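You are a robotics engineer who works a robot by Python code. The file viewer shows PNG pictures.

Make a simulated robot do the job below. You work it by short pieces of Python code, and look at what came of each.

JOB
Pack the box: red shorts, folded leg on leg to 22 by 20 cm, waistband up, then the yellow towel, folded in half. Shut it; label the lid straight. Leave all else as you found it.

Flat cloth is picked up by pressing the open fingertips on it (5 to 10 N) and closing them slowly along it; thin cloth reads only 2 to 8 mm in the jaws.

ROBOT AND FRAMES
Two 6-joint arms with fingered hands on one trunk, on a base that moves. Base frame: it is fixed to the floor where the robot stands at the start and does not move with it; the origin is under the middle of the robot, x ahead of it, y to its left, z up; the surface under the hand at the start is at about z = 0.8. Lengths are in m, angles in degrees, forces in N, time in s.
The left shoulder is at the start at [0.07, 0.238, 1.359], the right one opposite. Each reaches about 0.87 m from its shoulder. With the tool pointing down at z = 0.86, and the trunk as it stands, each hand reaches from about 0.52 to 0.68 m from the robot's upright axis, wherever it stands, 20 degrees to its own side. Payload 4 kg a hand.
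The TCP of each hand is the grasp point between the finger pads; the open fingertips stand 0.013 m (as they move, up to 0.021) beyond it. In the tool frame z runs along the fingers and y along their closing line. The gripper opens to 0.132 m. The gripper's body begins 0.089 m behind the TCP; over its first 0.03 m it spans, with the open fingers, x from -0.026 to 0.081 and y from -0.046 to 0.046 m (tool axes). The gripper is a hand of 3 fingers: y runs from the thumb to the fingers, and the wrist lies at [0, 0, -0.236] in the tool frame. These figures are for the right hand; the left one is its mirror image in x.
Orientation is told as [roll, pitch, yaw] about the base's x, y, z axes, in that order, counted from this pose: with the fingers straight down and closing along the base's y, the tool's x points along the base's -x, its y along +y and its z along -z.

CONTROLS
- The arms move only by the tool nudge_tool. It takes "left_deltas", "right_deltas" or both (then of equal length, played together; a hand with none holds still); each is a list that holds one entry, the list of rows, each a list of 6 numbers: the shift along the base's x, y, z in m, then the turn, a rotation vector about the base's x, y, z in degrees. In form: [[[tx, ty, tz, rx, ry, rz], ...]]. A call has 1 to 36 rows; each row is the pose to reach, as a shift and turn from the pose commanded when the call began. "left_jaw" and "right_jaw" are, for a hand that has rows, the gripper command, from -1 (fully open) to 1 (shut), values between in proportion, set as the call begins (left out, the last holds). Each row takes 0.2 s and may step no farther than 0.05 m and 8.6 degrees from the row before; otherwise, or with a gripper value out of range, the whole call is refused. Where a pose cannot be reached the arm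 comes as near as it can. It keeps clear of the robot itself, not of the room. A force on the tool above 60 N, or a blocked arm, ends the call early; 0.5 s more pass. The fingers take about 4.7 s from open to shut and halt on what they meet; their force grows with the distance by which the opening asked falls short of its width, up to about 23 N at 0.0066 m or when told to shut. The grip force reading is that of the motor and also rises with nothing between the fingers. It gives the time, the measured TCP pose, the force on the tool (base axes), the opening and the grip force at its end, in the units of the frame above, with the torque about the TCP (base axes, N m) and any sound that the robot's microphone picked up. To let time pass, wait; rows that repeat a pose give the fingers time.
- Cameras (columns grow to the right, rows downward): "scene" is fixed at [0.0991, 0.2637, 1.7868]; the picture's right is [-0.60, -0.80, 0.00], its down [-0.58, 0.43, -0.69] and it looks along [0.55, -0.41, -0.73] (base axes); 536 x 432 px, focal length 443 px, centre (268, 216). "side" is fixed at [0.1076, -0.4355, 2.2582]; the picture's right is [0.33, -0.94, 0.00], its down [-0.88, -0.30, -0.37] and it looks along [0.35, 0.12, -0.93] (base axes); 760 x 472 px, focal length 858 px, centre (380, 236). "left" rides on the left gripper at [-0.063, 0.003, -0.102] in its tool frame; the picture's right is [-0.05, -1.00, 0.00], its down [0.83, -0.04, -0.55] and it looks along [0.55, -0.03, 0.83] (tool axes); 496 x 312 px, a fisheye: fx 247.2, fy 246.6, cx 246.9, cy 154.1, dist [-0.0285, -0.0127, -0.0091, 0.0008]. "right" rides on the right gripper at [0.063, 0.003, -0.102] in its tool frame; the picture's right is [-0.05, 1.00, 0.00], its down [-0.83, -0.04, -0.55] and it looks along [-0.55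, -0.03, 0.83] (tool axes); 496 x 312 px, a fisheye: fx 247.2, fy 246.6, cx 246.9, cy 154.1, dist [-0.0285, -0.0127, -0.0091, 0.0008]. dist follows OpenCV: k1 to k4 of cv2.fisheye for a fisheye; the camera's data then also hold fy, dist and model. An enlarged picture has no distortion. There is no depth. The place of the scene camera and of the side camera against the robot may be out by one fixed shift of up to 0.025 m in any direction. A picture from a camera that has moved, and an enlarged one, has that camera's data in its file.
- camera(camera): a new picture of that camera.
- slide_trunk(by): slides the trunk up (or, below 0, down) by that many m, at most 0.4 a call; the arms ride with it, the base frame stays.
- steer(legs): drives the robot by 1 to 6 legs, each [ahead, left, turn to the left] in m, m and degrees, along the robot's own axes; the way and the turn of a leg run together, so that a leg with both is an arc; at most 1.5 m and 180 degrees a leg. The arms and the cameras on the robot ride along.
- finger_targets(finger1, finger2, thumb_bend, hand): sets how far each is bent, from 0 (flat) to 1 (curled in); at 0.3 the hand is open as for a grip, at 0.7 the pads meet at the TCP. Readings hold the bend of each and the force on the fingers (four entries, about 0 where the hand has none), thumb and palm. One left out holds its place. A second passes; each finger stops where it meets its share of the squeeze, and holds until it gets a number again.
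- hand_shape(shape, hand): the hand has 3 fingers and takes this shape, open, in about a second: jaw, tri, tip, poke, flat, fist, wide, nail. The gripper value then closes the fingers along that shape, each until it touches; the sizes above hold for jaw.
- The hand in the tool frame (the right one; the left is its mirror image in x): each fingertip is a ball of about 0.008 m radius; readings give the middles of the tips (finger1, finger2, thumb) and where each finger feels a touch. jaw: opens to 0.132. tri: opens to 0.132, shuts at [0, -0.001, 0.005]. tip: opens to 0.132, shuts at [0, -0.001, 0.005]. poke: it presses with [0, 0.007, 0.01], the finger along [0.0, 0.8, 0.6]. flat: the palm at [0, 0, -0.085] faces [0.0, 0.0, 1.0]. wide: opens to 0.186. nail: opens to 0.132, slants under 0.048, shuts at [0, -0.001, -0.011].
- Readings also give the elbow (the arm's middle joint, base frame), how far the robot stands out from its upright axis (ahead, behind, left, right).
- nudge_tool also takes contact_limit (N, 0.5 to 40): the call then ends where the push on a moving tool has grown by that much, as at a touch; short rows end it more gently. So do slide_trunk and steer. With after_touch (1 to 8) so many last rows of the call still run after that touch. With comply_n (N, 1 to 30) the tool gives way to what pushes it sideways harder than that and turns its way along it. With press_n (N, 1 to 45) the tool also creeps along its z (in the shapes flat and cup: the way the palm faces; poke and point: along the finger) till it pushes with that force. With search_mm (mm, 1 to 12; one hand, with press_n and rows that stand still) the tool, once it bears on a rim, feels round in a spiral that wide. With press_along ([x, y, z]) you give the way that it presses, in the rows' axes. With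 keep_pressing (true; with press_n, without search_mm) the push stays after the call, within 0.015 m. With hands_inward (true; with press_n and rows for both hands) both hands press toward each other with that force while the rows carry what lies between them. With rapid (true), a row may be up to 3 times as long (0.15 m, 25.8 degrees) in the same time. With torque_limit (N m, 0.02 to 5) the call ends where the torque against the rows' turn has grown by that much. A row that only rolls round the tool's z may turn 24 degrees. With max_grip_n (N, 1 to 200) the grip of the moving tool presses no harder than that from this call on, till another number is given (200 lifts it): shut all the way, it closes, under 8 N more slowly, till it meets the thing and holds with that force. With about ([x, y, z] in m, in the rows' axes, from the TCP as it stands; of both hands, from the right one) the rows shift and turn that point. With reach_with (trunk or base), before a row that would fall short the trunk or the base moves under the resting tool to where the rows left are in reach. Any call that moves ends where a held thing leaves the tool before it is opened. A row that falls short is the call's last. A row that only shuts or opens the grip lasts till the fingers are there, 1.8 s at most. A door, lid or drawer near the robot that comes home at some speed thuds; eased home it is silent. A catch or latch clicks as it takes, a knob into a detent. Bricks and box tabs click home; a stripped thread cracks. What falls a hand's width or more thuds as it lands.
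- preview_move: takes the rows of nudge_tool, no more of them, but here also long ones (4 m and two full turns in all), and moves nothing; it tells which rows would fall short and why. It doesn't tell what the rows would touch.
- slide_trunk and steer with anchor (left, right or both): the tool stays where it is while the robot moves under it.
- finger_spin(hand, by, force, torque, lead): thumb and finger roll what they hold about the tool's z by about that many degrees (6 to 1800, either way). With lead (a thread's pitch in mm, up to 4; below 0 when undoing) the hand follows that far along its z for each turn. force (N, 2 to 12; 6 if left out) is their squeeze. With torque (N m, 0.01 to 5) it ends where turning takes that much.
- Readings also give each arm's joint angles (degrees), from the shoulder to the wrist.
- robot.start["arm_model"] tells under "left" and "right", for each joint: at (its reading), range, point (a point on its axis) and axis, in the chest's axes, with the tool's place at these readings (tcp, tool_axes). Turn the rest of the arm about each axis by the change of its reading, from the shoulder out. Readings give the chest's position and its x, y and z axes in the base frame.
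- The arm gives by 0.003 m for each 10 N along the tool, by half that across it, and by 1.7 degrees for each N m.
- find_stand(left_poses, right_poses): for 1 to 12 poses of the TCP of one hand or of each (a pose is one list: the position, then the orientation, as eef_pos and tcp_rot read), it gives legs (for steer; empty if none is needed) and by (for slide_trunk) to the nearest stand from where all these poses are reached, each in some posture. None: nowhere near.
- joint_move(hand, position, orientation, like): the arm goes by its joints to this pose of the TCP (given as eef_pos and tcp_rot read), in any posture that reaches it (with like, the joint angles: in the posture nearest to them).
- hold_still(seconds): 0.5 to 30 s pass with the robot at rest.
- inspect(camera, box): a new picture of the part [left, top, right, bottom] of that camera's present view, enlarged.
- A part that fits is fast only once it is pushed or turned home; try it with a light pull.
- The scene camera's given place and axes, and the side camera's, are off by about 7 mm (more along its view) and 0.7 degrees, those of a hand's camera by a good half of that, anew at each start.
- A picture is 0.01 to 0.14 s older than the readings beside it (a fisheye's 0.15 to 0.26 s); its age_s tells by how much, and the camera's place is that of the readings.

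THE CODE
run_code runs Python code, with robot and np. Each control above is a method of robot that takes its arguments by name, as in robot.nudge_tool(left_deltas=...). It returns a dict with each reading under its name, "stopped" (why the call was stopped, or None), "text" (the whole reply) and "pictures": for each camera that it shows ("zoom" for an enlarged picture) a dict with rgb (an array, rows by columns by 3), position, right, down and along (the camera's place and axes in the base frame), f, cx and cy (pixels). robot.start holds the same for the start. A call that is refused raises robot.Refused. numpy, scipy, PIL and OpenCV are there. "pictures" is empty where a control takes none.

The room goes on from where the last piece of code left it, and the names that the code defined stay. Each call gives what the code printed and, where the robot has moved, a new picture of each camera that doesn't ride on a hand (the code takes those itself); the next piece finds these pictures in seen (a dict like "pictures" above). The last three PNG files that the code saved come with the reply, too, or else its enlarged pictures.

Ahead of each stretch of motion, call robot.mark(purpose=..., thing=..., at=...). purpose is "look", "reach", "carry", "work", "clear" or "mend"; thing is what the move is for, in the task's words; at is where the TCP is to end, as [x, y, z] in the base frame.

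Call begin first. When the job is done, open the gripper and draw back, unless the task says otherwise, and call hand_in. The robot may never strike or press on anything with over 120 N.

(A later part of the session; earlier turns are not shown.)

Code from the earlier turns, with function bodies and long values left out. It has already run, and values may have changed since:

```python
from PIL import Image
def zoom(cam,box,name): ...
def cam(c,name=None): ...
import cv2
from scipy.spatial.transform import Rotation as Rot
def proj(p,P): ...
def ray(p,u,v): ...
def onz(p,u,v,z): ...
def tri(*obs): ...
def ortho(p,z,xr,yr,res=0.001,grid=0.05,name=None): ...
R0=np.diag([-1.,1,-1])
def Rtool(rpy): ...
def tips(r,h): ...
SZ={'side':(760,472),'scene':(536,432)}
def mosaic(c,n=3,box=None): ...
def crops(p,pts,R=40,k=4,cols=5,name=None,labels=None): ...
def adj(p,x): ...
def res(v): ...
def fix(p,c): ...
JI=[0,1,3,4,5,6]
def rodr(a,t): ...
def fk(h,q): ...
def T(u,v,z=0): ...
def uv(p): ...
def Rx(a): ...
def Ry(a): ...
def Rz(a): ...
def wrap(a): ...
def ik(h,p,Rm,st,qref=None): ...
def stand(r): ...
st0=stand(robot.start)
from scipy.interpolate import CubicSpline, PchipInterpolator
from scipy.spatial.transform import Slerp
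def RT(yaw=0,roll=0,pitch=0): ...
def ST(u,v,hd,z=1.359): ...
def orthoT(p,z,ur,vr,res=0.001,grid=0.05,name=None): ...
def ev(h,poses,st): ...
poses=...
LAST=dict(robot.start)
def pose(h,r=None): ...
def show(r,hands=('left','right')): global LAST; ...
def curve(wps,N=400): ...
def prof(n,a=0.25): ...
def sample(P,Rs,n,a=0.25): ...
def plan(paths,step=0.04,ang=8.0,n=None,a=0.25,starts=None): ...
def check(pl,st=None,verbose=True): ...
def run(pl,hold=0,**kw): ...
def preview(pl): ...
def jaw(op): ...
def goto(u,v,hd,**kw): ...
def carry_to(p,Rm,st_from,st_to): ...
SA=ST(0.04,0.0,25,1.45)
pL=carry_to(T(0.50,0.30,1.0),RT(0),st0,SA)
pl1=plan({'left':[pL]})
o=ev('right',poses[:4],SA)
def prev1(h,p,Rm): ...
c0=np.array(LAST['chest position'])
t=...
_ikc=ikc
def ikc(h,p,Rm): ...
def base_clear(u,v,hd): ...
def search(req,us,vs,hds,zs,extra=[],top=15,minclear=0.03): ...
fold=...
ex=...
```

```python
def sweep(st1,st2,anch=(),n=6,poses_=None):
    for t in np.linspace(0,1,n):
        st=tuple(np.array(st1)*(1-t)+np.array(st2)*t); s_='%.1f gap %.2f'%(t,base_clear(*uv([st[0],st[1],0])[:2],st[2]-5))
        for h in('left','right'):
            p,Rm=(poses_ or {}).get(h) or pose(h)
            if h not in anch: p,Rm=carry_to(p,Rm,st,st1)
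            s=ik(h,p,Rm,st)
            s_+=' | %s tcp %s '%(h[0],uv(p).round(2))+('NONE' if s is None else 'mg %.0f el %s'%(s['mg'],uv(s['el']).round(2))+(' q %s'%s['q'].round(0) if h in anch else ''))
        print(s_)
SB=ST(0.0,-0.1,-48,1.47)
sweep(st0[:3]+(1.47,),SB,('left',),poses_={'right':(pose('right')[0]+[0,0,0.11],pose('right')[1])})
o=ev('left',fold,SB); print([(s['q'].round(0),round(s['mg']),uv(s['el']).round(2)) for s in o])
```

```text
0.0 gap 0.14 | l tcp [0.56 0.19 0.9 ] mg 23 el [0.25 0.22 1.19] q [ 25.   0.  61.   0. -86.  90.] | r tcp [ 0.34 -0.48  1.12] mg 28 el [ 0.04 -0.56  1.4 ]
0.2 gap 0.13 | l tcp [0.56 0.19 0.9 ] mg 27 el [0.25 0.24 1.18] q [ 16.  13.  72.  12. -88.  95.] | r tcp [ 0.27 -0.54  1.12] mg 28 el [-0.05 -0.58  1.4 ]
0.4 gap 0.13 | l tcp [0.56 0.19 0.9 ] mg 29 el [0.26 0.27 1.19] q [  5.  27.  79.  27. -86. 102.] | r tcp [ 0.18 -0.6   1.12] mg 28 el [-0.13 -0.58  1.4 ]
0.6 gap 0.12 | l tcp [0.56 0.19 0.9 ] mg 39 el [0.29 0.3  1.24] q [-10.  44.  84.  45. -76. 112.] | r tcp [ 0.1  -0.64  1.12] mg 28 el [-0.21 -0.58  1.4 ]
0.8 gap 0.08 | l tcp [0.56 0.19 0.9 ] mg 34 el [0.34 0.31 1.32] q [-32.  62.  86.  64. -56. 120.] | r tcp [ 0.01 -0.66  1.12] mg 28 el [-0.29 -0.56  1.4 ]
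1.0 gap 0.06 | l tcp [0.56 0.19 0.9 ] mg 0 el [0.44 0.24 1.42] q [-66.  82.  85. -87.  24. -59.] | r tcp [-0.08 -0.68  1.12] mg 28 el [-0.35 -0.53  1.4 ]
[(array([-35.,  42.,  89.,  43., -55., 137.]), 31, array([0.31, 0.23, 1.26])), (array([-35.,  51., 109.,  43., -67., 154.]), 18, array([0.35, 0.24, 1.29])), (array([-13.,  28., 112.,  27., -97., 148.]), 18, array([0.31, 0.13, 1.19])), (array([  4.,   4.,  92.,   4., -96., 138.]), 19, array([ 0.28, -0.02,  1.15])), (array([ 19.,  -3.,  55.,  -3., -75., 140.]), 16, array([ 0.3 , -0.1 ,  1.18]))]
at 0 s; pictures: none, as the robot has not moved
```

```python
robot.mark(purpose='reach',thing='red shorts, left side edge',at=T(0.49,0.07,0.82).round(3).tolist())
show(robot.slide_trunk(by=0.11,anchor='left'))
pl1=plan({'left':[(T(0.49,0.122,0.875),RT())]},step=0.03)
sweep(stand(LAST),SB,('left',),poses_={'left':(T(0.49,0.122,0.875),RT())})
if check(pl1):
    run(pl1,left_jaw=jaw(0.055))
    goto(0.0,-0.1,-48,anchor='left')
    pL=cam('left','a.png')
```

```text
t=2.2 stopped=None base [ 0.003  -0.0018  1.4688] hd -5.1
  left uvz [0.5625 0.1881 0.9002] yaw,roll,pitch [-5.   0.1  0.2] F [0.  0.2 0. ] open 0.1319 grip 0.1 ff [0.1, 0.0, 0.0, 0.1, 0.0, 0.1] q [24.4, -0.1, 0.0, 61.5, -0.1, -86.1, 90.1]
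  right uvz [ 0.3405 -0.4789  1.1236] yaw,roll,pitch [-5.   0.   0.1] F [-0.1  0.1  0.1] open 0.1319 grip 0.1 ff [0.1, 0.0, 0.0, 0.0, 0.0, 0.0] q [-16.7, 86.1, 0.0, 116.1, 79.0, -76.7, -63.3]
0.0 gap 0.14 | l tcp [0.49 0.12 0.88] mg 1 el [0.18 0.17 1.17] q [ 12.  -9.  73.  -9. -86.  98.] | r tcp [ 0.34 -0.48  1.12] mg 28 el [ 0.04 -0.56  1.41]
0.2 gap 0.13 | l tcp [0.49 0.12 0.88] mg 25 el [0.18 0.19 1.15] q [  5.   2.  83.   2. -88. 103.] | r tcp [ 0.26 -0.54  1.12] mg 28 el [-0.05 -0.58  1.41]
0.4 gap 0.13 | l tcp [0.49 0.12 0.88] mg 29 el [0.2  0.23 1.16] q [ -4.  16.  90.  16. -86. 112.] | r tcp [ 0.18 -0.6   1.12] mg 28 el [-0.13 -0.58  1.41]
0.6 gap 0.12 | l tcp [0.49 0.12 0.88] mg 36 el [0.23 0.28 1.2 ] q [-16.  32.  95.  31. -79. 124.] | r tcp [ 0.1  -0.64  1.12] mg 28 el [-0.21 -0.58  1.41]
0.8 gap 0.08 | l tcp [0.49 0.12 0.88] mg 33 el [0.29 0.3  1.27] q [-33.  49.  98.  45. -63. 136.] | r tcp [ 0.01 -0.66  1.12] mg 28 el [-0.29 -0.56  1.41]
1.0 gap 0.06 | l tcp [0.49 0.12 0.88] mg 12 el [0.37 0.27 1.36] q [-54.  65.  98.  55. -40. 150.] | r tcp [-0.08 -0.68  1.12] mg 28 el [-0.35 -0.53  1.41]
 plan left rows 5 margin 1 maxdq 4 v range 0.12 0.21 bad [] qend [ 12.  -9.  73.  -9. -86.  98.] elbow [0.18 0.17 1.17]
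t=4.2 stopped=None base [ 0.0026 -0.0021  1.4686] hd -5.1
  left uvz [0.4889 0.1231 0.877 ] yaw,roll,pitch [-0.1 -0.  -0.1] F [0.  0.1 0.1] open 0.0541 grip 0.1 ff [0.0, 0.1, 0.0, 0.0, 0.1, 0.0] q [11.4, -9.4, 0.0, 74.6, -9.2, -86.0, 97.4]
   left joints allow a turn about the tool's z of: [270.0, -70.0]
t=10.6 stopped=None base [-0.0339 -0.0924  1.4686] hd -47.0
  left uvz [0.4866 0.1294 0.8763] yaw,roll,pitch [ 0.8  0.  -0.3] F [ 0.1 -0.1  0. ] open 0.0541 grip 0.1 ff [0.0, 0.1, 0.0, 0.1, 0.0, 0.1] q [-48.7, 63.8, 0.0, 94.2, 59.4, -43.0, 143.7]
  right uvz [-0.1042 -0.6734  1.1248] yaw,roll,pitch [-47.1   0.1   0.1] F [ 0.3  0.4 -0.1] open 0.1319 grip 0.1 ff [0.1, 0.0, 0.0, 0.1, 0.0, 0.1] q [-16.2, 85.4, 0.0, 116.0, 78.7, -77.6, -63.5]
at 11 s; pictures: scene, side, a.png
```

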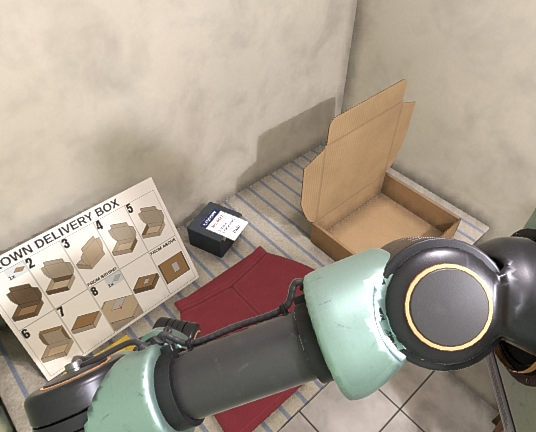

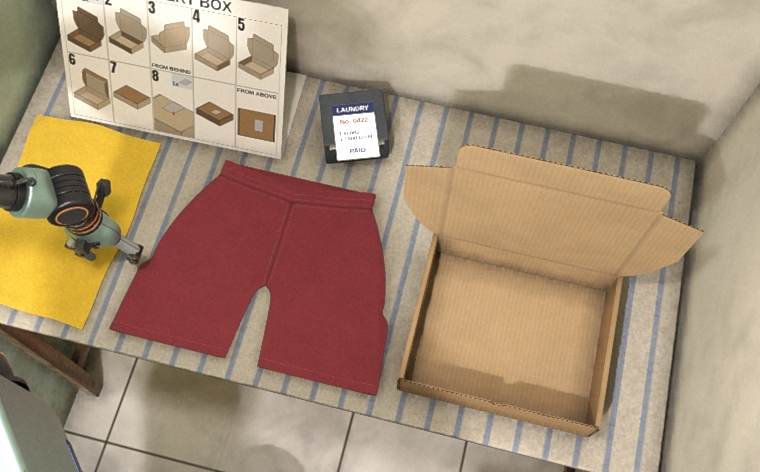

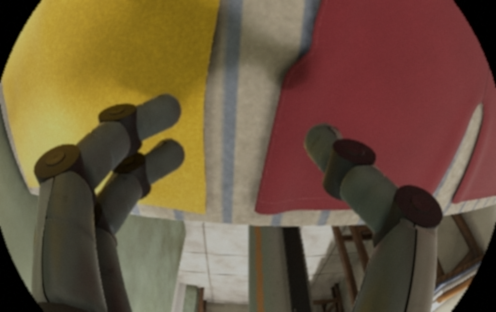

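```python
def zf(c,box,name=None,mark=True):
    p=fix(robot.inspect(camera=c,box=box)['pictures']['zoom'],c); im=p['rgb'].copy()
    if mark:
        for h in('left','right'):
            for t in tips(LAST,h):
                u,v=proj(p,t)
                if abs(u)<3000 and abs(v)<3000: cv2.circle(im,(int(u),int(v)),int(0.008*p['f']/((t-p['position'])@p['along'])),(0,255,0),1)
    if name: Image.fromarray(im).save(name)
    return p
p=zf('side',[50,170,190,290],'a.png')
orthoT(pL,0.807,(0.3,0.62),(-0.2,0.42),0.0007,name='b.png')
print(LAST['left_fingertips'],LAST['left_bend'],LAST['robot x, y, heading'])
print(base_clear(-0.034,-0.092,-47))
o=ev('left',fold,stand(LAST)); print([(s['q'].round(0),round(s['mg']),uv(s['el']).round(2)) for s in o])
```

```text
[[-0.0116, 0.0344, 0.0064], [0.0118, 0.0346, 0.0066], [0.0004, -0.0375, 0.0048]] [0.54, 0.54, 0.54] [-0.0267, -0.0959, -42.0]
0.06949965865933716
[(array([-27.,  42.,  84.,  44., -58., 132.]), 39, array([0.29, 0.23, 1.24])), (array([-27.,  48., 103.,  44., -72., 147.]), 25, array([0.31, 0.24, 1.26])), (array([ -6.,  27., 105.,  27., -98., 144.]), 17, array([0.29, 0.12, 1.18])), (array([ 11.,   6.,  84.,   6., -95., 136.]), 20, array([ 0.27, -0.02,  1.16])), (array([ 28.,  -2.,  43.,  -2., -71., 138.]), 21, array([ 0.3 , -0.11,  1.2 ]))]
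at 11 s; pictures: a.png, b.png
```

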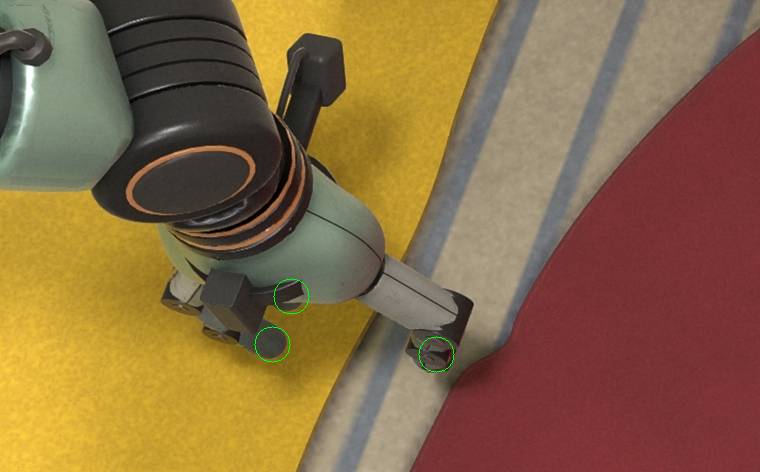

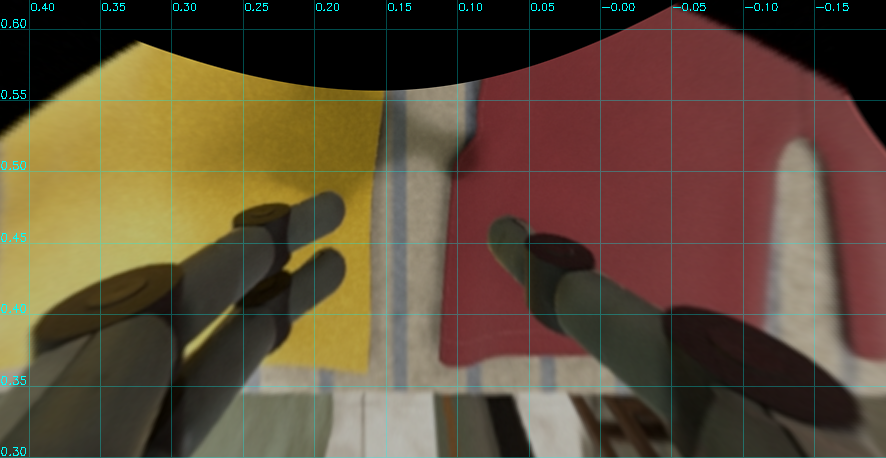

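```python
def intool(p,h,px,py,xplane,r=None):
    P,Rm=pose(h,r); o=Rm.T@(p['position']-P); d=Rm.T@ray(p,px,py); t=(xplane-o[0])/d[0]; return o+t*d
for n_,px,xp in[('thumbPIP',(418,208),-0.011),('thumbDIP',(354,152),-0.010),('thumbtip',(322,142),0),('f1PIP',(58,160),-0.023),('f1DIP',(118,114),-0.022),('f1tip',(164,111),-0.0116)]:
    print(n_,intool(pL,'left',*px,xp))
def move(paths,step=0.04,ang=8.0,n=None,a=0.25,hold=0,force=False,**kw):
    pl=plan(paths,step,ang,n,a)
    if check(pl) or force: return run(pl,hold,**kw)
    raise RuntimeError('plan not ok')
def still(hands,n,**kw):
    return show(robot.nudge_tool(**{h+'_deltas':[[[0]*6]*n] for h in hands},**kw),hands)
move({'left':[(T(0.482,0.072,0.852),RT()),(T(0.48,0.0625,0.828),RT())]},step=0.025)
r=move({'left':[(T(0.48,0.0625,0.805),RT())]},step=0.003,a=0,contact_limit=4)
print(LAST['left_fingertips'])
p=zf('side',[90,220,210,310],'a.png',mark=False); pL=cam('left','b.png')
```

```text
thumbPIP [-0.011  -0.0616 -0.0543]
thumbDIP [-0.01   -0.0474 -0.0172]
thumbtip [ 0.     -0.0407  0.0072]
f1PIP [-0.023   0.0636 -0.0506]
f1DIP [-0.022   0.0562 -0.0138]
f1tip [-0.0116  0.0434  0.0122]
 plan left rows 6 margin 20 maxdq 5 v range 0.06 0.28 bad [] qend [-29.  42.  88.  43. -59. 135.] elbow [0.28 0.23 1.25]
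t=12.1 stopped=None base [-0.0342 -0.0925  1.4686] hd -47.0
  left uvz [0.4794 0.0618 0.8282] yaw,roll,pitch [0. 0. 0.] F [ 0.1 -0.1  0.2] open 0.0541 grip 0.0 ff [0.0, 0.0, 0.1, 0.0, 0.1, 0.1] q [-29.5, 42.1, 0.0, 87.7, 43.1, -58.7, 135.3]
   left joints allow a turn about the tool's z of: [300.0, -30.0]
 plan left rows 8 margin 37 maxdq 1 v range 0.06 0.23 bad [] qend [-26.  38.  82.  41. -58. 131.] elbow [0.27 0.22 1.23]
t=13.9 stopped=stopped in row 6 (left hand): the force on the tool changed by as much as was asked; the commanded pose now lies on the row's line, as far along as the tool got base [-0.0341 -0.0925  1.4686] hd -47.0
  left uvz [0.4798 0.0632 0.8161] yaw,roll,pitch [0. 0. 0.] F [-0.1 -0.4  1.7] open 0.0549 grip 0.1 ff [0.0, 0.0, 0.0, 0.1, 0.0, 0.0] q [-27.9, 40.2, 0.0, 84.7, 42.2, -58.0, 133.2]
   left joints allow a turn about the tool's z of: [300.0, -40.0] | stopped in row 6 (left hand): the force on the tool changed by as much as was asked; the commanded pose now lies on the row's line, as far along as the tool got
[[-0.0126, 0.0348, 0.0049], [0.0121, 0.0359, 0.0048], [0.0003, -0.0373, 0.0032]]
at 14 s; pictures: scene, side, a.png, b.png
```

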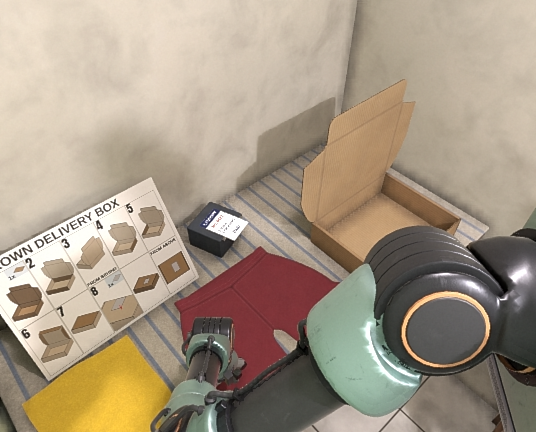

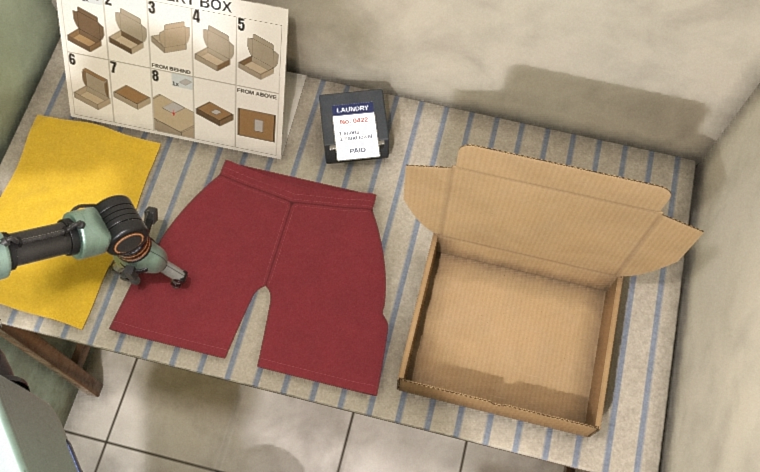

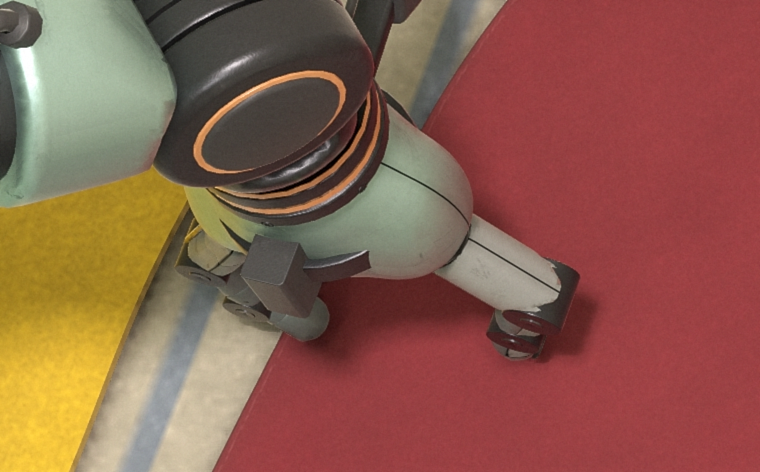

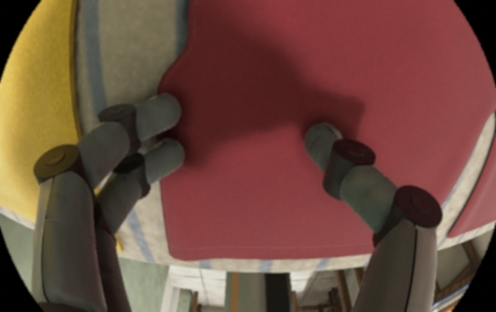

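```python
r=still(('left',),3,press_n=7)
r=still(('left',),12,press_n=7,left_jaw=1)
print(LAST['left_fingertips'])
p=zf('side',[90,220,210,310],'a.png',mark=False); pL=cam('left','b.png'); z=zoom('left',[150,50,350,230],'c.png')
```

```text
t=14.9 stopped=None base [-0.0357 -0.0927  1.4688] hd -47.0
  left uvz [0.4797 0.0626 0.8154] yaw,roll,pitch [ 0.  -0.1 -0.1] F [0.2 0.3 7.8] open 0.0553 grip 0.0 ff [0.0, 0.0, 0.0, 0.0, 0.0, 0.0] q [-27.6, 40.0, 0.0, 84.2, 42.3, -57.8, 132.7]
   left joints allow a turn about the tool's z of: [300.0, -40.0]
t=21.2 stopped=None base [-0.0353 -0.093   1.4687] hd -47.0
  left uvz [0.4799 0.0618 0.8136] yaw,roll,pitch [ 0.  -0.3 -0.1] F [-0.3 -0.8  7. ] open 0.0082 grip 22.6 ff [0.0, 0.0, 0.0, 0.1, 0.0, 0.0] q [-27.4, 39.7, 0.0, 83.8, 42.3, -57.6, 132.4]
   left joints allow a turn about the tool's z of: [300.0, -40.0]
[[-0.0124, -0.007, 0.0024], [0.012, -0.0075, 0.0021], [-0.0005, -0.0211, 0.0016]]
c.png (496, 496, 3) {'position': array([0.5351, 0.112 , 0.9159]), 'right': array([ 0.1396, -0.9902,  0.0059]), 'down': array([-0.8249, -0.113 ,  0.5537]), 'along': array([-0.5476, -0.0821, -0.8327]), 'f': 533.1, 'cx': 238.9, 'cy': 286.5, 'age_s': 0.228}
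at 21 s; pictures: scene, side, a.png, b.png, c.png
```

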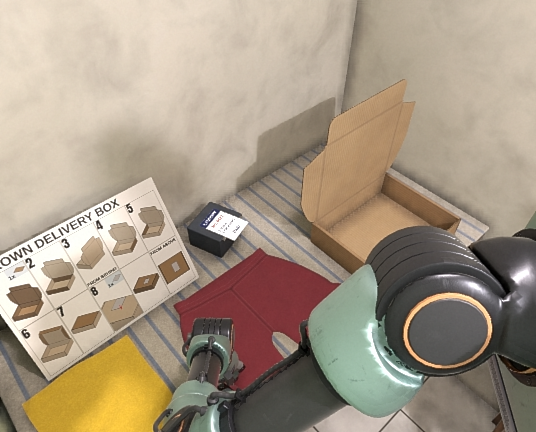

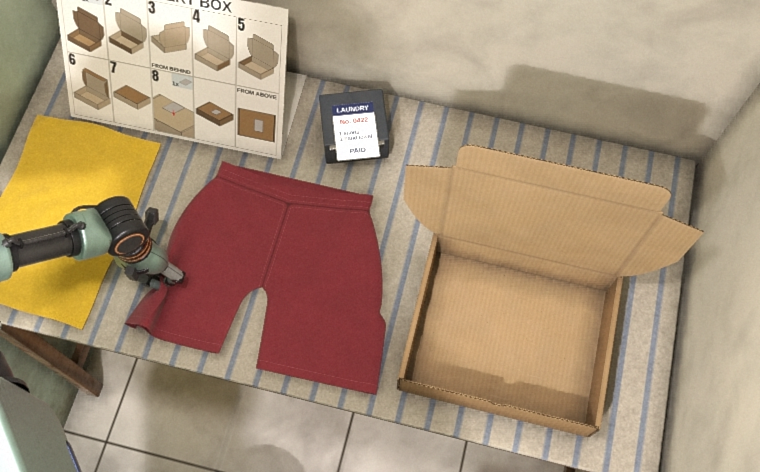

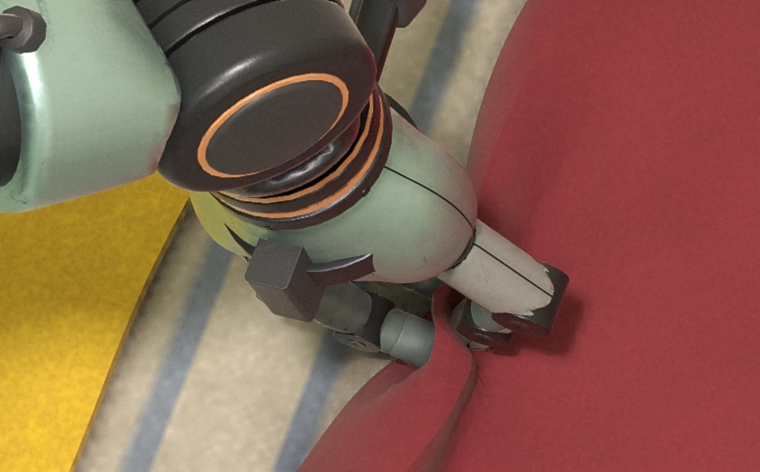

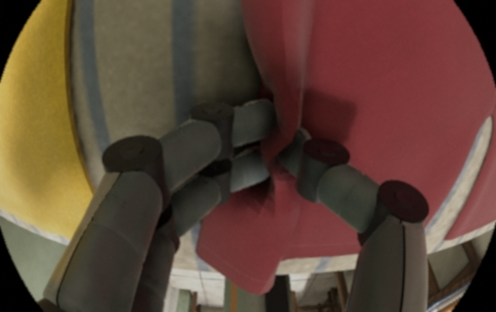

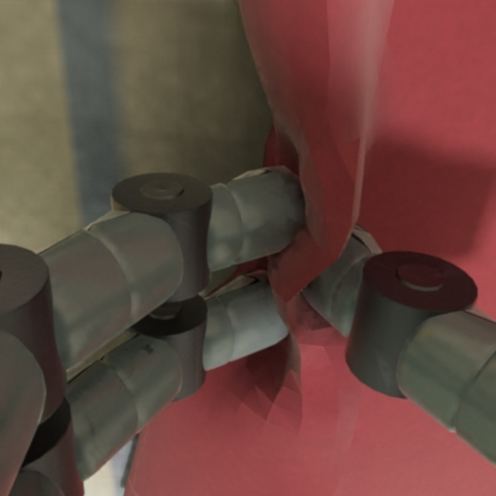

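```python
robot.mark(purpose='work',thing='red shorts, fold leg on leg',at=T(0.485,-0.29,0.84).round(3).tolist())
move({'left':[(T(0.48,0.05,0.855),RT()),(T(0.48,0.005,0.905),RT()),(T(0.48,-0.05,0.935),RT())]},step=0.02)
p=zf('side',[90,140,410,400],'a.png',mark=False); pL=cam('left','b.png'); p=zf('scene',[150,230,400,432],'c.png',mark=False)
```

```text
plan left rows 13 margin 23 maxdq 4 v range -0.05 0.24 bad [] qend [-20.  41. 108.  39. -83. 149.] elbow [0.3  0.21 1.23]
t=24.3 stopped=None base [-0.034  -0.0928  1.4686] hd -47.0
  left uvz [ 0.4798 -0.0493  0.9322] yaw,roll,pitch [0.  0.4 0.3] F [-0.1  0.1 -0.5] open 0.008 grip 23.0 ff [0.0, 0.0, 0.0, 0.1, 0.0, 0.1] q [-20.8, 41.3, 0.0, 107.3, 38.5, -83.0, 148.6]
   left joints allow a turn about the tool's z of: [320.0, -20.0]
at 24 s; pictures: scene, side, a.png, b.png, c.png
```

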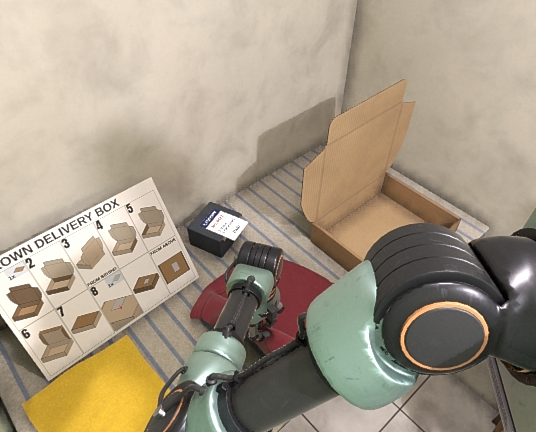

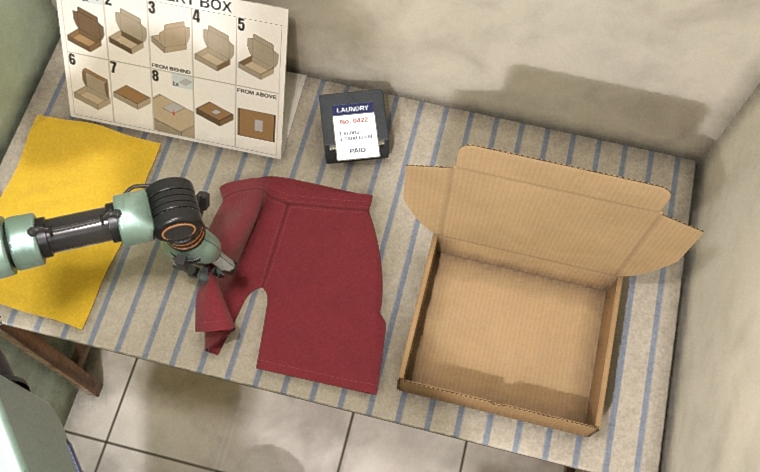

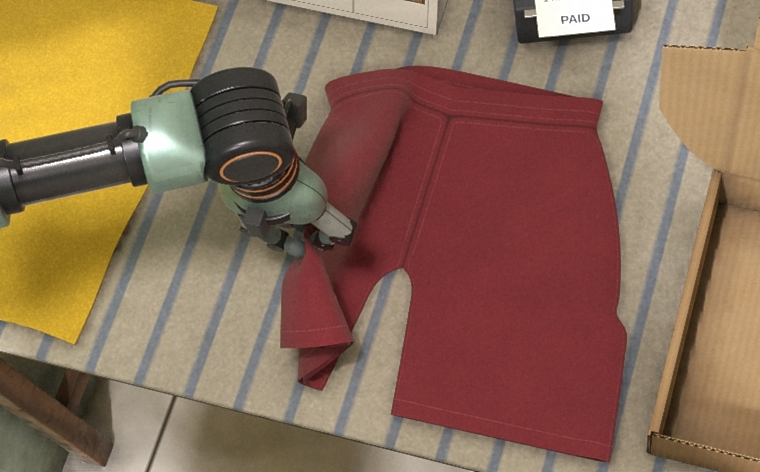

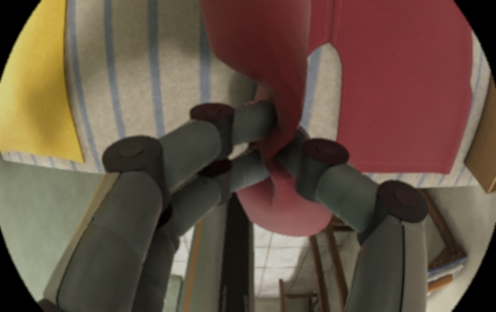

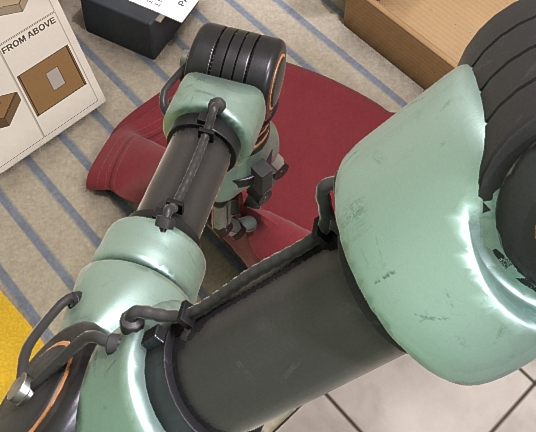

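```python
def top(ur=(0.3,0.8),vr=(-0.45,0.2),z=0.807,res=0.0007,name='a.png',c='side'):
    cs=np.array([proj(fix(robot.start['pictures'][c],c),T(u,v,z)) for u in ur for v in vr])
    W,H=SZ[c]; box=[max(0,cs[:,0].min()),max(0,cs[:,1].min()),min(W,cs[:,0].max()),min(H,cs[:,1].max())]
    p=zf(c,[float(b) for b in box],None,False); orthoT(p,z,ur,vr,res,name=name); return p
p=top()
p=zf('side',[170,160,300,270],'b.png',mark=False); p=zf('side',[160,260,290,370],'c.png',mark=False)
```

```text
at 24 s; pictures: a.png, b.png, c.png
```

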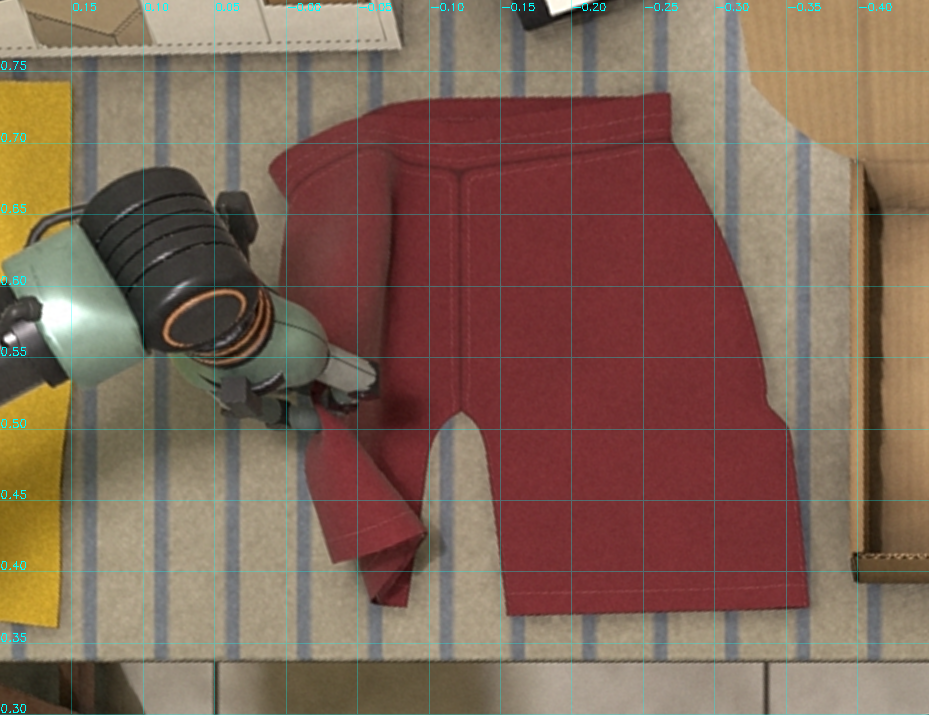

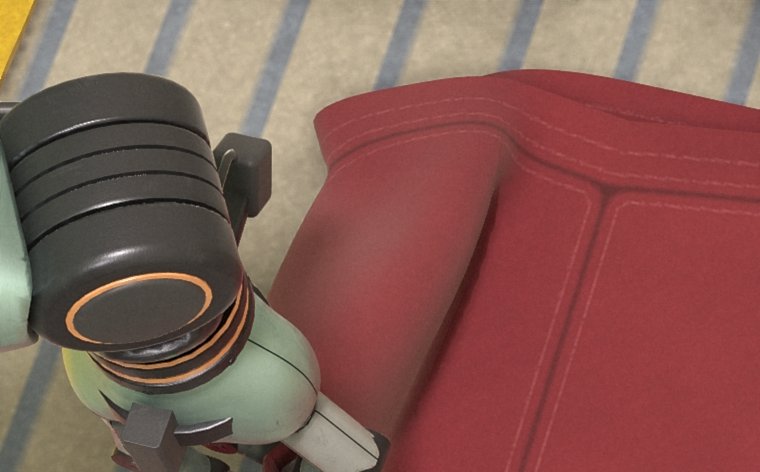

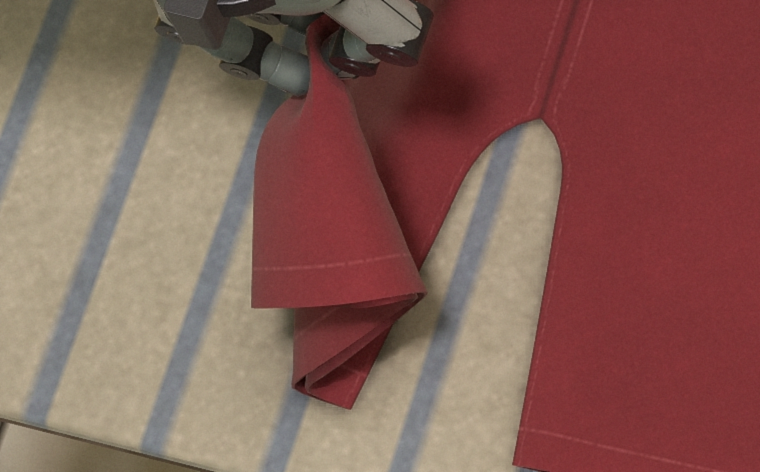

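```python
move({'left':[(T(0.485,-0.10,0.958),RT()),(T(0.487,-0.16,0.95),RT()),(T(0.487,-0.22,0.91),RT()),(T(0.485,-0.255,0.862),RT())]},step=0.025)
p=top(); pL=cam('left','b.png'); p=zf('scene',[190,220,400,400],'c.png',mark=False)
```

```text
plan left rows 14 margin 16 maxdq 5 v range -0.26 0.20 bad [] qend [ 12.   4.  72.   4. -84. 136.] elbow [ 0.27 -0.03  1.16]
t=27.4 stopped=None base [-0.0341 -0.0941  1.4686] hd -47.0
  left uvz [ 0.4852 -0.2554  0.8621] yaw,roll,pitch [ 0.1 -0.1 -0.4] F [ 0.3  0.3 -0.3] open 0.008 grip 22.3 ff [0.0, 0.1, 0.1, 0.0, 0.0, 0.0] q [10.9, 4.2, 0.0, 73.4, 4.0, -83.8, 136.1]
   left joints allow a turn about the tool's z of: [300.0, -30.0]
at 28 s; pictures: scene, side, a.png, b.png, c.png
```

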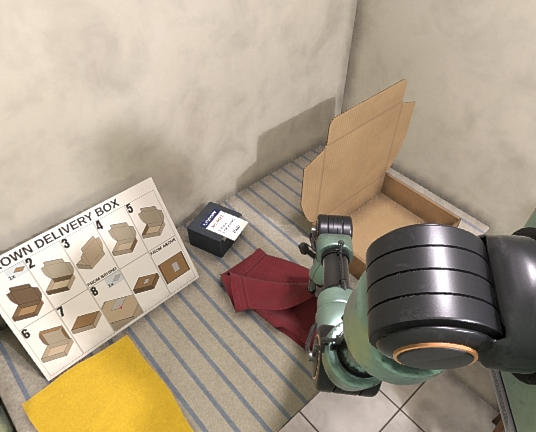

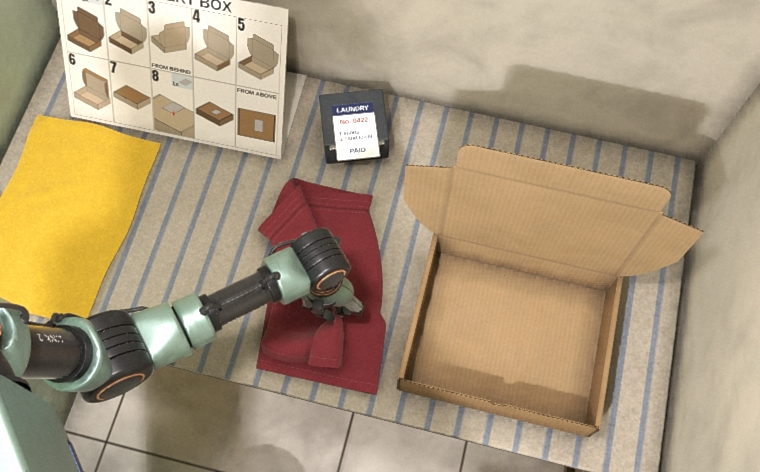

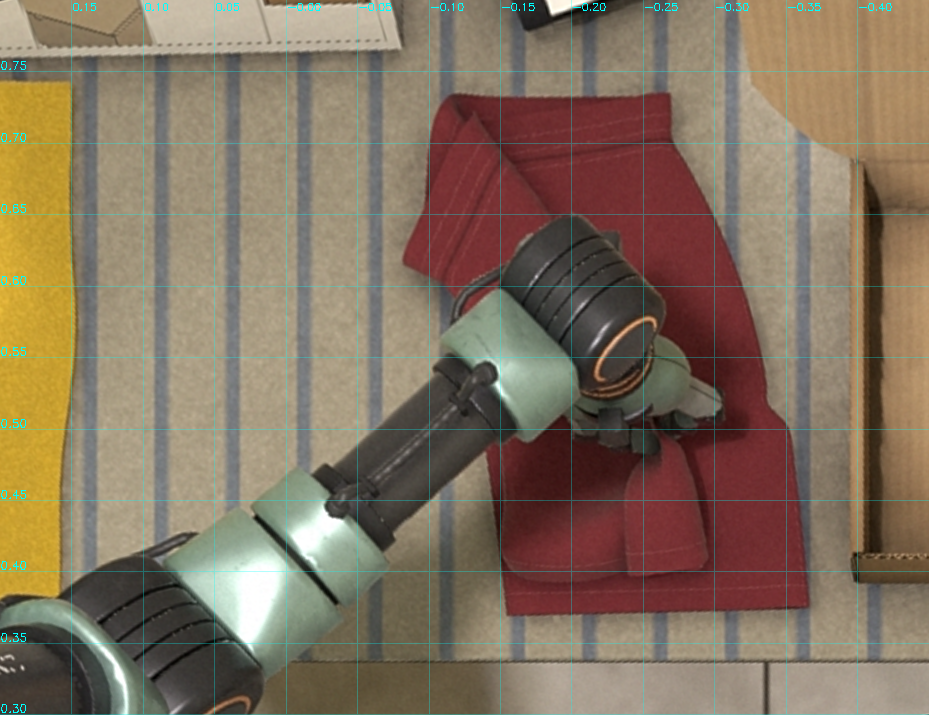

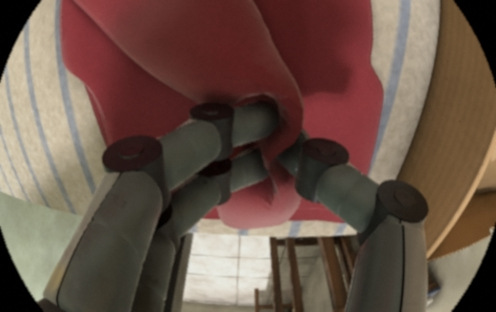

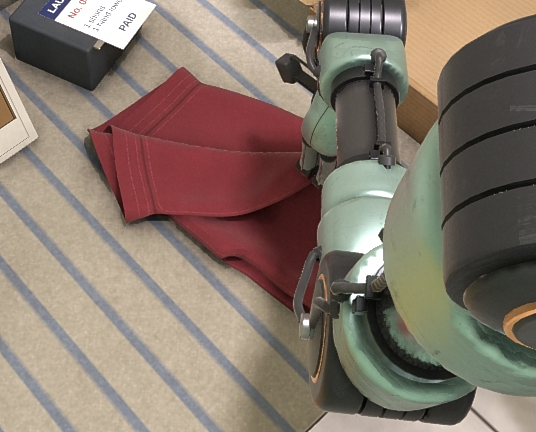

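```python
move({'left':[(T(0.474,-0.268,0.836),RT())]},step=0.015)
robot.mark(purpose='clear',thing='red shorts',at=T(0.52,-0.24,0.90).round(3).tolist())
still(('left',),7,left_jaw=jaw(0.05))
pL=cam('left','c.png')
move({'left':[(T(0.478,-0.278,0.865),RT()),(T(0.51,-0.25,0.915),RT())]},step=0.025)
p=top(); pL=cam('left','b.png')
```

```text
plan left rows 3 margin 24 maxdq 3 v range -0.27 -0.04 bad [] qend [ 13.   2.  66.   2. -79. 136.] elbow [ 0.26 -0.05  1.16]
t=28.7 stopped=None base [-0.0339 -0.0943  1.4686] hd -47.0
  left uvz [ 0.4735 -0.2684  0.8357] yaw,roll,pitch [ 0.1 -0.   0.2] F [0.4 0.4 0. ] open 0.008 grip 23.0 ff [0.0, 0.0, 0.1, 0.0, 0.1, 0.0] q [12.8, 2.0, 0.0, 66.1, 2.2, -78.9, 136.4]
   left joints allow a turn about the tool's z of: [300.0, -30.0]
t=30.9 stopped=None base [-0.0341 -0.0942  1.4686] hd -47.0
  left uvz [ 0.4733 -0.268   0.8362] yaw,roll,pitch [ 0.1 -0.1  0.2] F [-0.2  0.1  0.1] open 0.049 grip 0.1 ff [0.0, 0.0, 0.0, 0.0, 0.1, 0.1] q [12.7, 2.0, 0.0, 66.3, 2.3, -79.0, 136.4]
   left joints allow a turn about the tool's z of: [300.0, -30.0]
 plan left rows 6 margin 22 maxdq 3 v range -0.28 -0.03 bad [] qend [ 13.   8.  80.   7. -93. 136.] elbow [ 0.29 -0.03  1.17]
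t=32.7 stopped=None base [-0.034  -0.0941  1.4686] hd -47.0
  left uvz [ 0.5105 -0.2494  0.9145] yaw,roll,pitch [-0.4  0.3 -0.1] F [-0.  -0.1 -0.2] open 0.049 grip 0.0 ff [0.0, 0.0, 0.0, 0.1, 0.0, 0.1] q [12.7, 7.8, 0.0, 80.1, 7.4, -92.9, 135.5]
   left joints allow a turn about the tool's z of: [300.0, -30.0]
at 33 s; pictures: scene, side, c.png, a.png, b.png
```

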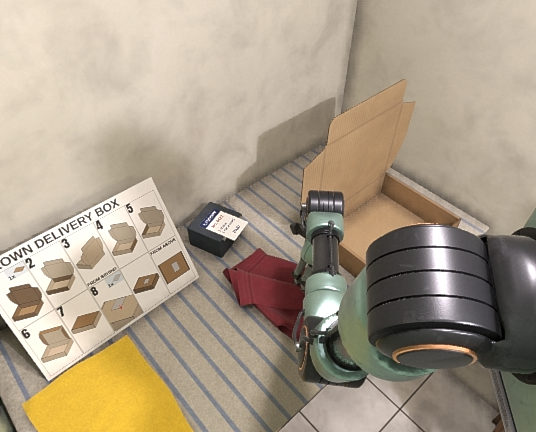

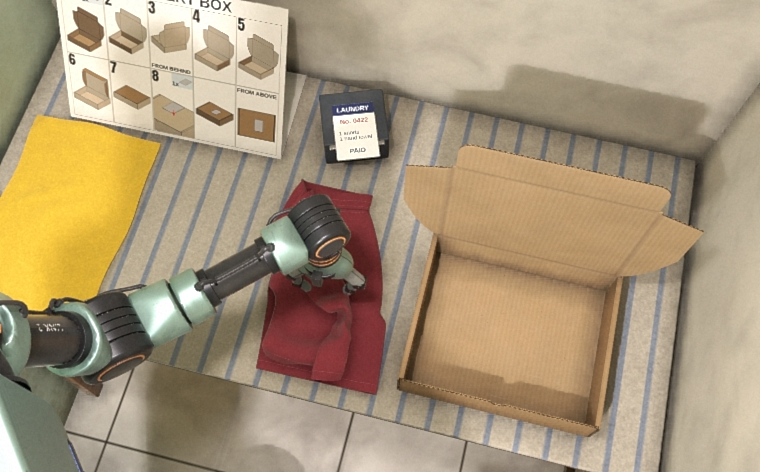

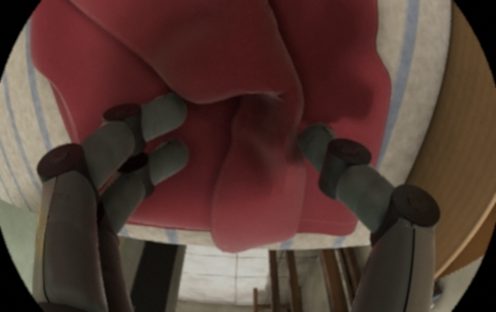

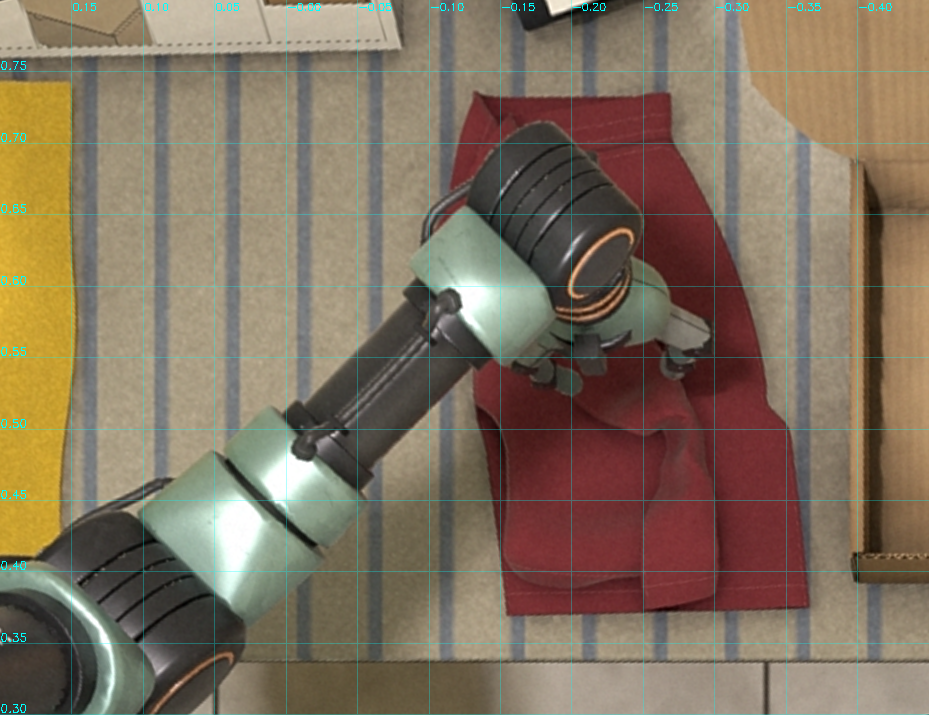

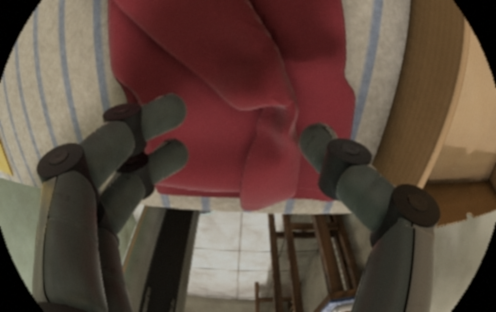

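```python
ps=zf('side',[245,270,395,400],'a.png',mark=False); pc=zf('scene',[210,240,320,340],'b.png',mark=False); z=zoom('left',[90,0,370,230],'c.png')
```

```text
c.png (496, 496, 3) {'position': array([ 0.5929, -0.1969,  1.0168]), 'right': array([ 0.1324, -0.9912, -0.0037]), 'down': array([-0.8252, -0.1123,  0.5536]), 'along': array([-0.5491, -0.0702, -0.8328]), 'f': 306.1, 'cx': 290.6, 'cy': 332.5, 'age_s': 0.223}
at 33 s; pictures: a.png, b.png, c.png
```

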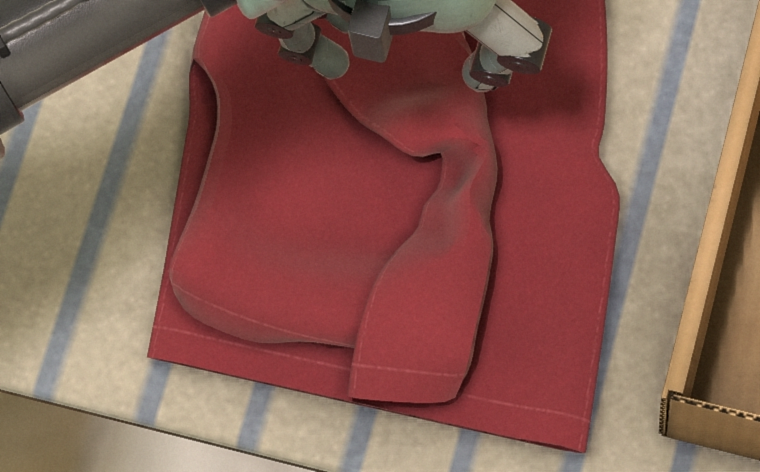

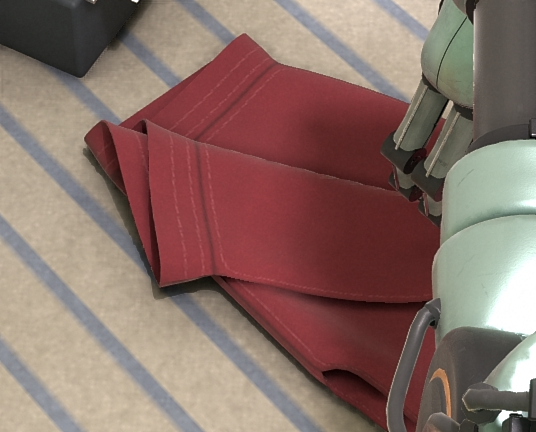

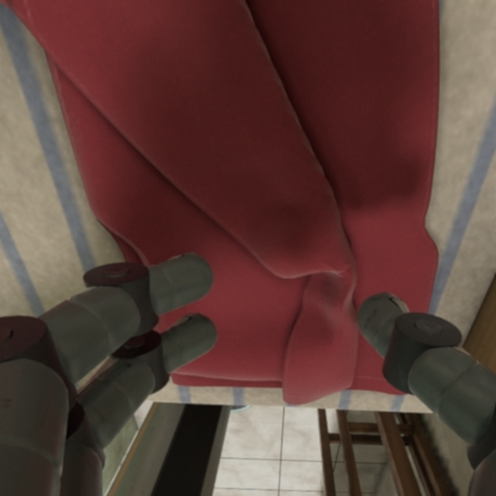

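```python
for zz in(0.81,0.82,0.83): print(zz,uv(onz(pc,160,286,zz)),uv(onz(pc,215,275,zz)),uv(onz(pc,146,121,zz)),uv(onz(pc,245,34,zz)))
for zz in(0.81,0.82): print('hem',uv(onz(ps,350,400,zz)),uv(onz(ps,457,402,zz)),uv(onz(ps,586,451,zz)))
flip=[(T(0.60,-0.09,0.86),RT(20)),(T(0.615,-0.11,0.817),RT(20)),(T(0.67,-0.17,0.92),RT(10)),(T(0.72,-0.25,0.835),RT(0,10))]
ex=[('left',(T(0.39,-0.26,0.83),RT(0))),('left',(T(0.39,-0.35,0.83),RT(0))),('right',(T(0.39,-0.26,0.83),RT(0))),('right',(T(0.39,-0.35,0.83),RT(0)))]
b=search([('left',flip)],[0.05,0.1,0.15,0.2],[-0.2,-0.15,-0.1,-0.05,0.0],[-15,-25,-35,-45],[1.3,1.36,1.42,1.47],ex,top=25)
```

```text
0.81 [ 0.6211 -0.1033  0.81  ] [ 0.6054 -0.1325  0.81  ] [ 0.7206 -0.1727  0.81  ] [ 0.733  -0.2662  0.81  ]
0.82 [ 0.616  -0.0997  0.82  ] [ 0.6005 -0.1286  0.82  ] [ 0.7145 -0.1684  0.82  ] [ 0.7267 -0.2609  0.82  ]
0.83 [ 0.6109 -0.096   0.83  ] [ 0.5956 -0.1247  0.83  ] [ 0.7084 -0.164   0.83  ] [ 0.7205 -0.2556  0.83  ]
hem [ 0.3722 -0.2534  0.81  ] [ 0.3834 -0.3024  0.81  ] [ 0.3757 -0.3667  0.81  ]
hem [ 0.3701 -0.2548  0.82  ] [ 0.3813 -0.3033  0.82  ] [ 0.3737 -0.3672  0.82  ]
(20.4, 0.15, -0.2, -35, 1.47, 0.07, [-39, -53, -77, -59])
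(16.7, 0.2, -0.2, -35, 1.47, 0.1, [-53, -65, -80, -59])
(14.2, 0.1, -0.2, -35, 1.42, 0.04, [-36, -53, -88, -71])
(13.9, 0.15, -0.1, -45, 1.47, 0.12, [-42, -47, -65, -44])
(13.8, 0.2, -0.1, -45, 1.47, 0.16, [-56, -58, -65, -42])
(13.4, 0.2, -0.05, -45, 1.47, 0.12, [-58, -57, -53, -29])
(12.3, 0.15, -0.2, -35, 1.42, 0.07, [-55, -69, -93, -76])
(11.5, 0.1, -0.1, -45, 1.42, 0.09, [-39, -45, -78, -56])
(11.4, 0.15, -0.15, -45, 1.47, 0.09, [-36, -45, -75, -56])
(11.0, 0.15, -0.1, -35, 1.42, 0.15, [-70, -70, -73, -43])
(11.0, 0.15, -0.05, -45, 1.42, 0.12, [-60, -58, -69, -42])
(10.9, 0.2, -0.2, -35, 1.42, 0.1, [-75, -86, -98, -80])
(10.9, 0.2, -0.15, -35, 1.47, 0.14, [-61, -67, -69, -45])
(10.6, 0.2, 0.0, -45, 1.42, 0.07, [-73, -65, -52, -22])
(10.5, 0.15, -0.15, -35, 1.42, 0.11, [-65, -71, -87, -60])
(10.4, 0.2, -0.15, -45, 1.47, 0.12, [-52, -58, -76, -55])
(10.0, 0.2, -0.1, -45, 1.42, 0.16, [-76, -74, -87, -55])
(9.8, 0.15, -0.2, -25, 1.42, 0.07, [-69, -81, -89, -64])
(9.8, 0.15, -0.1, -45, 1.42, 0.12, [-57, -60, -83, -57])
(9.3, 0.2, -0.05, -45, 1.42, 0.12, [-76, -70, -70, -38])
(8.2, 0.05, -0.1, -45, 1.36, 0.07, [-32, -41, -88, -66])
(8.1, 0.2, -0.1, -35, 1.47, 0.18, [-66, -66, -56, -29])
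(8.0, 0.2, -0.15, -35, 1.42, 0.14, [-84, -87, -90, -60])
(7.9, 0.15, -0.15, -35, 1.47, 0.11, [-48, -56, -68, -46])
(7.7, 0.1, -0.15, -45, 1.47, 0.05, [-21, -32, -71, -55])
at 33 s; pictures: none, as the robot has not moved
```

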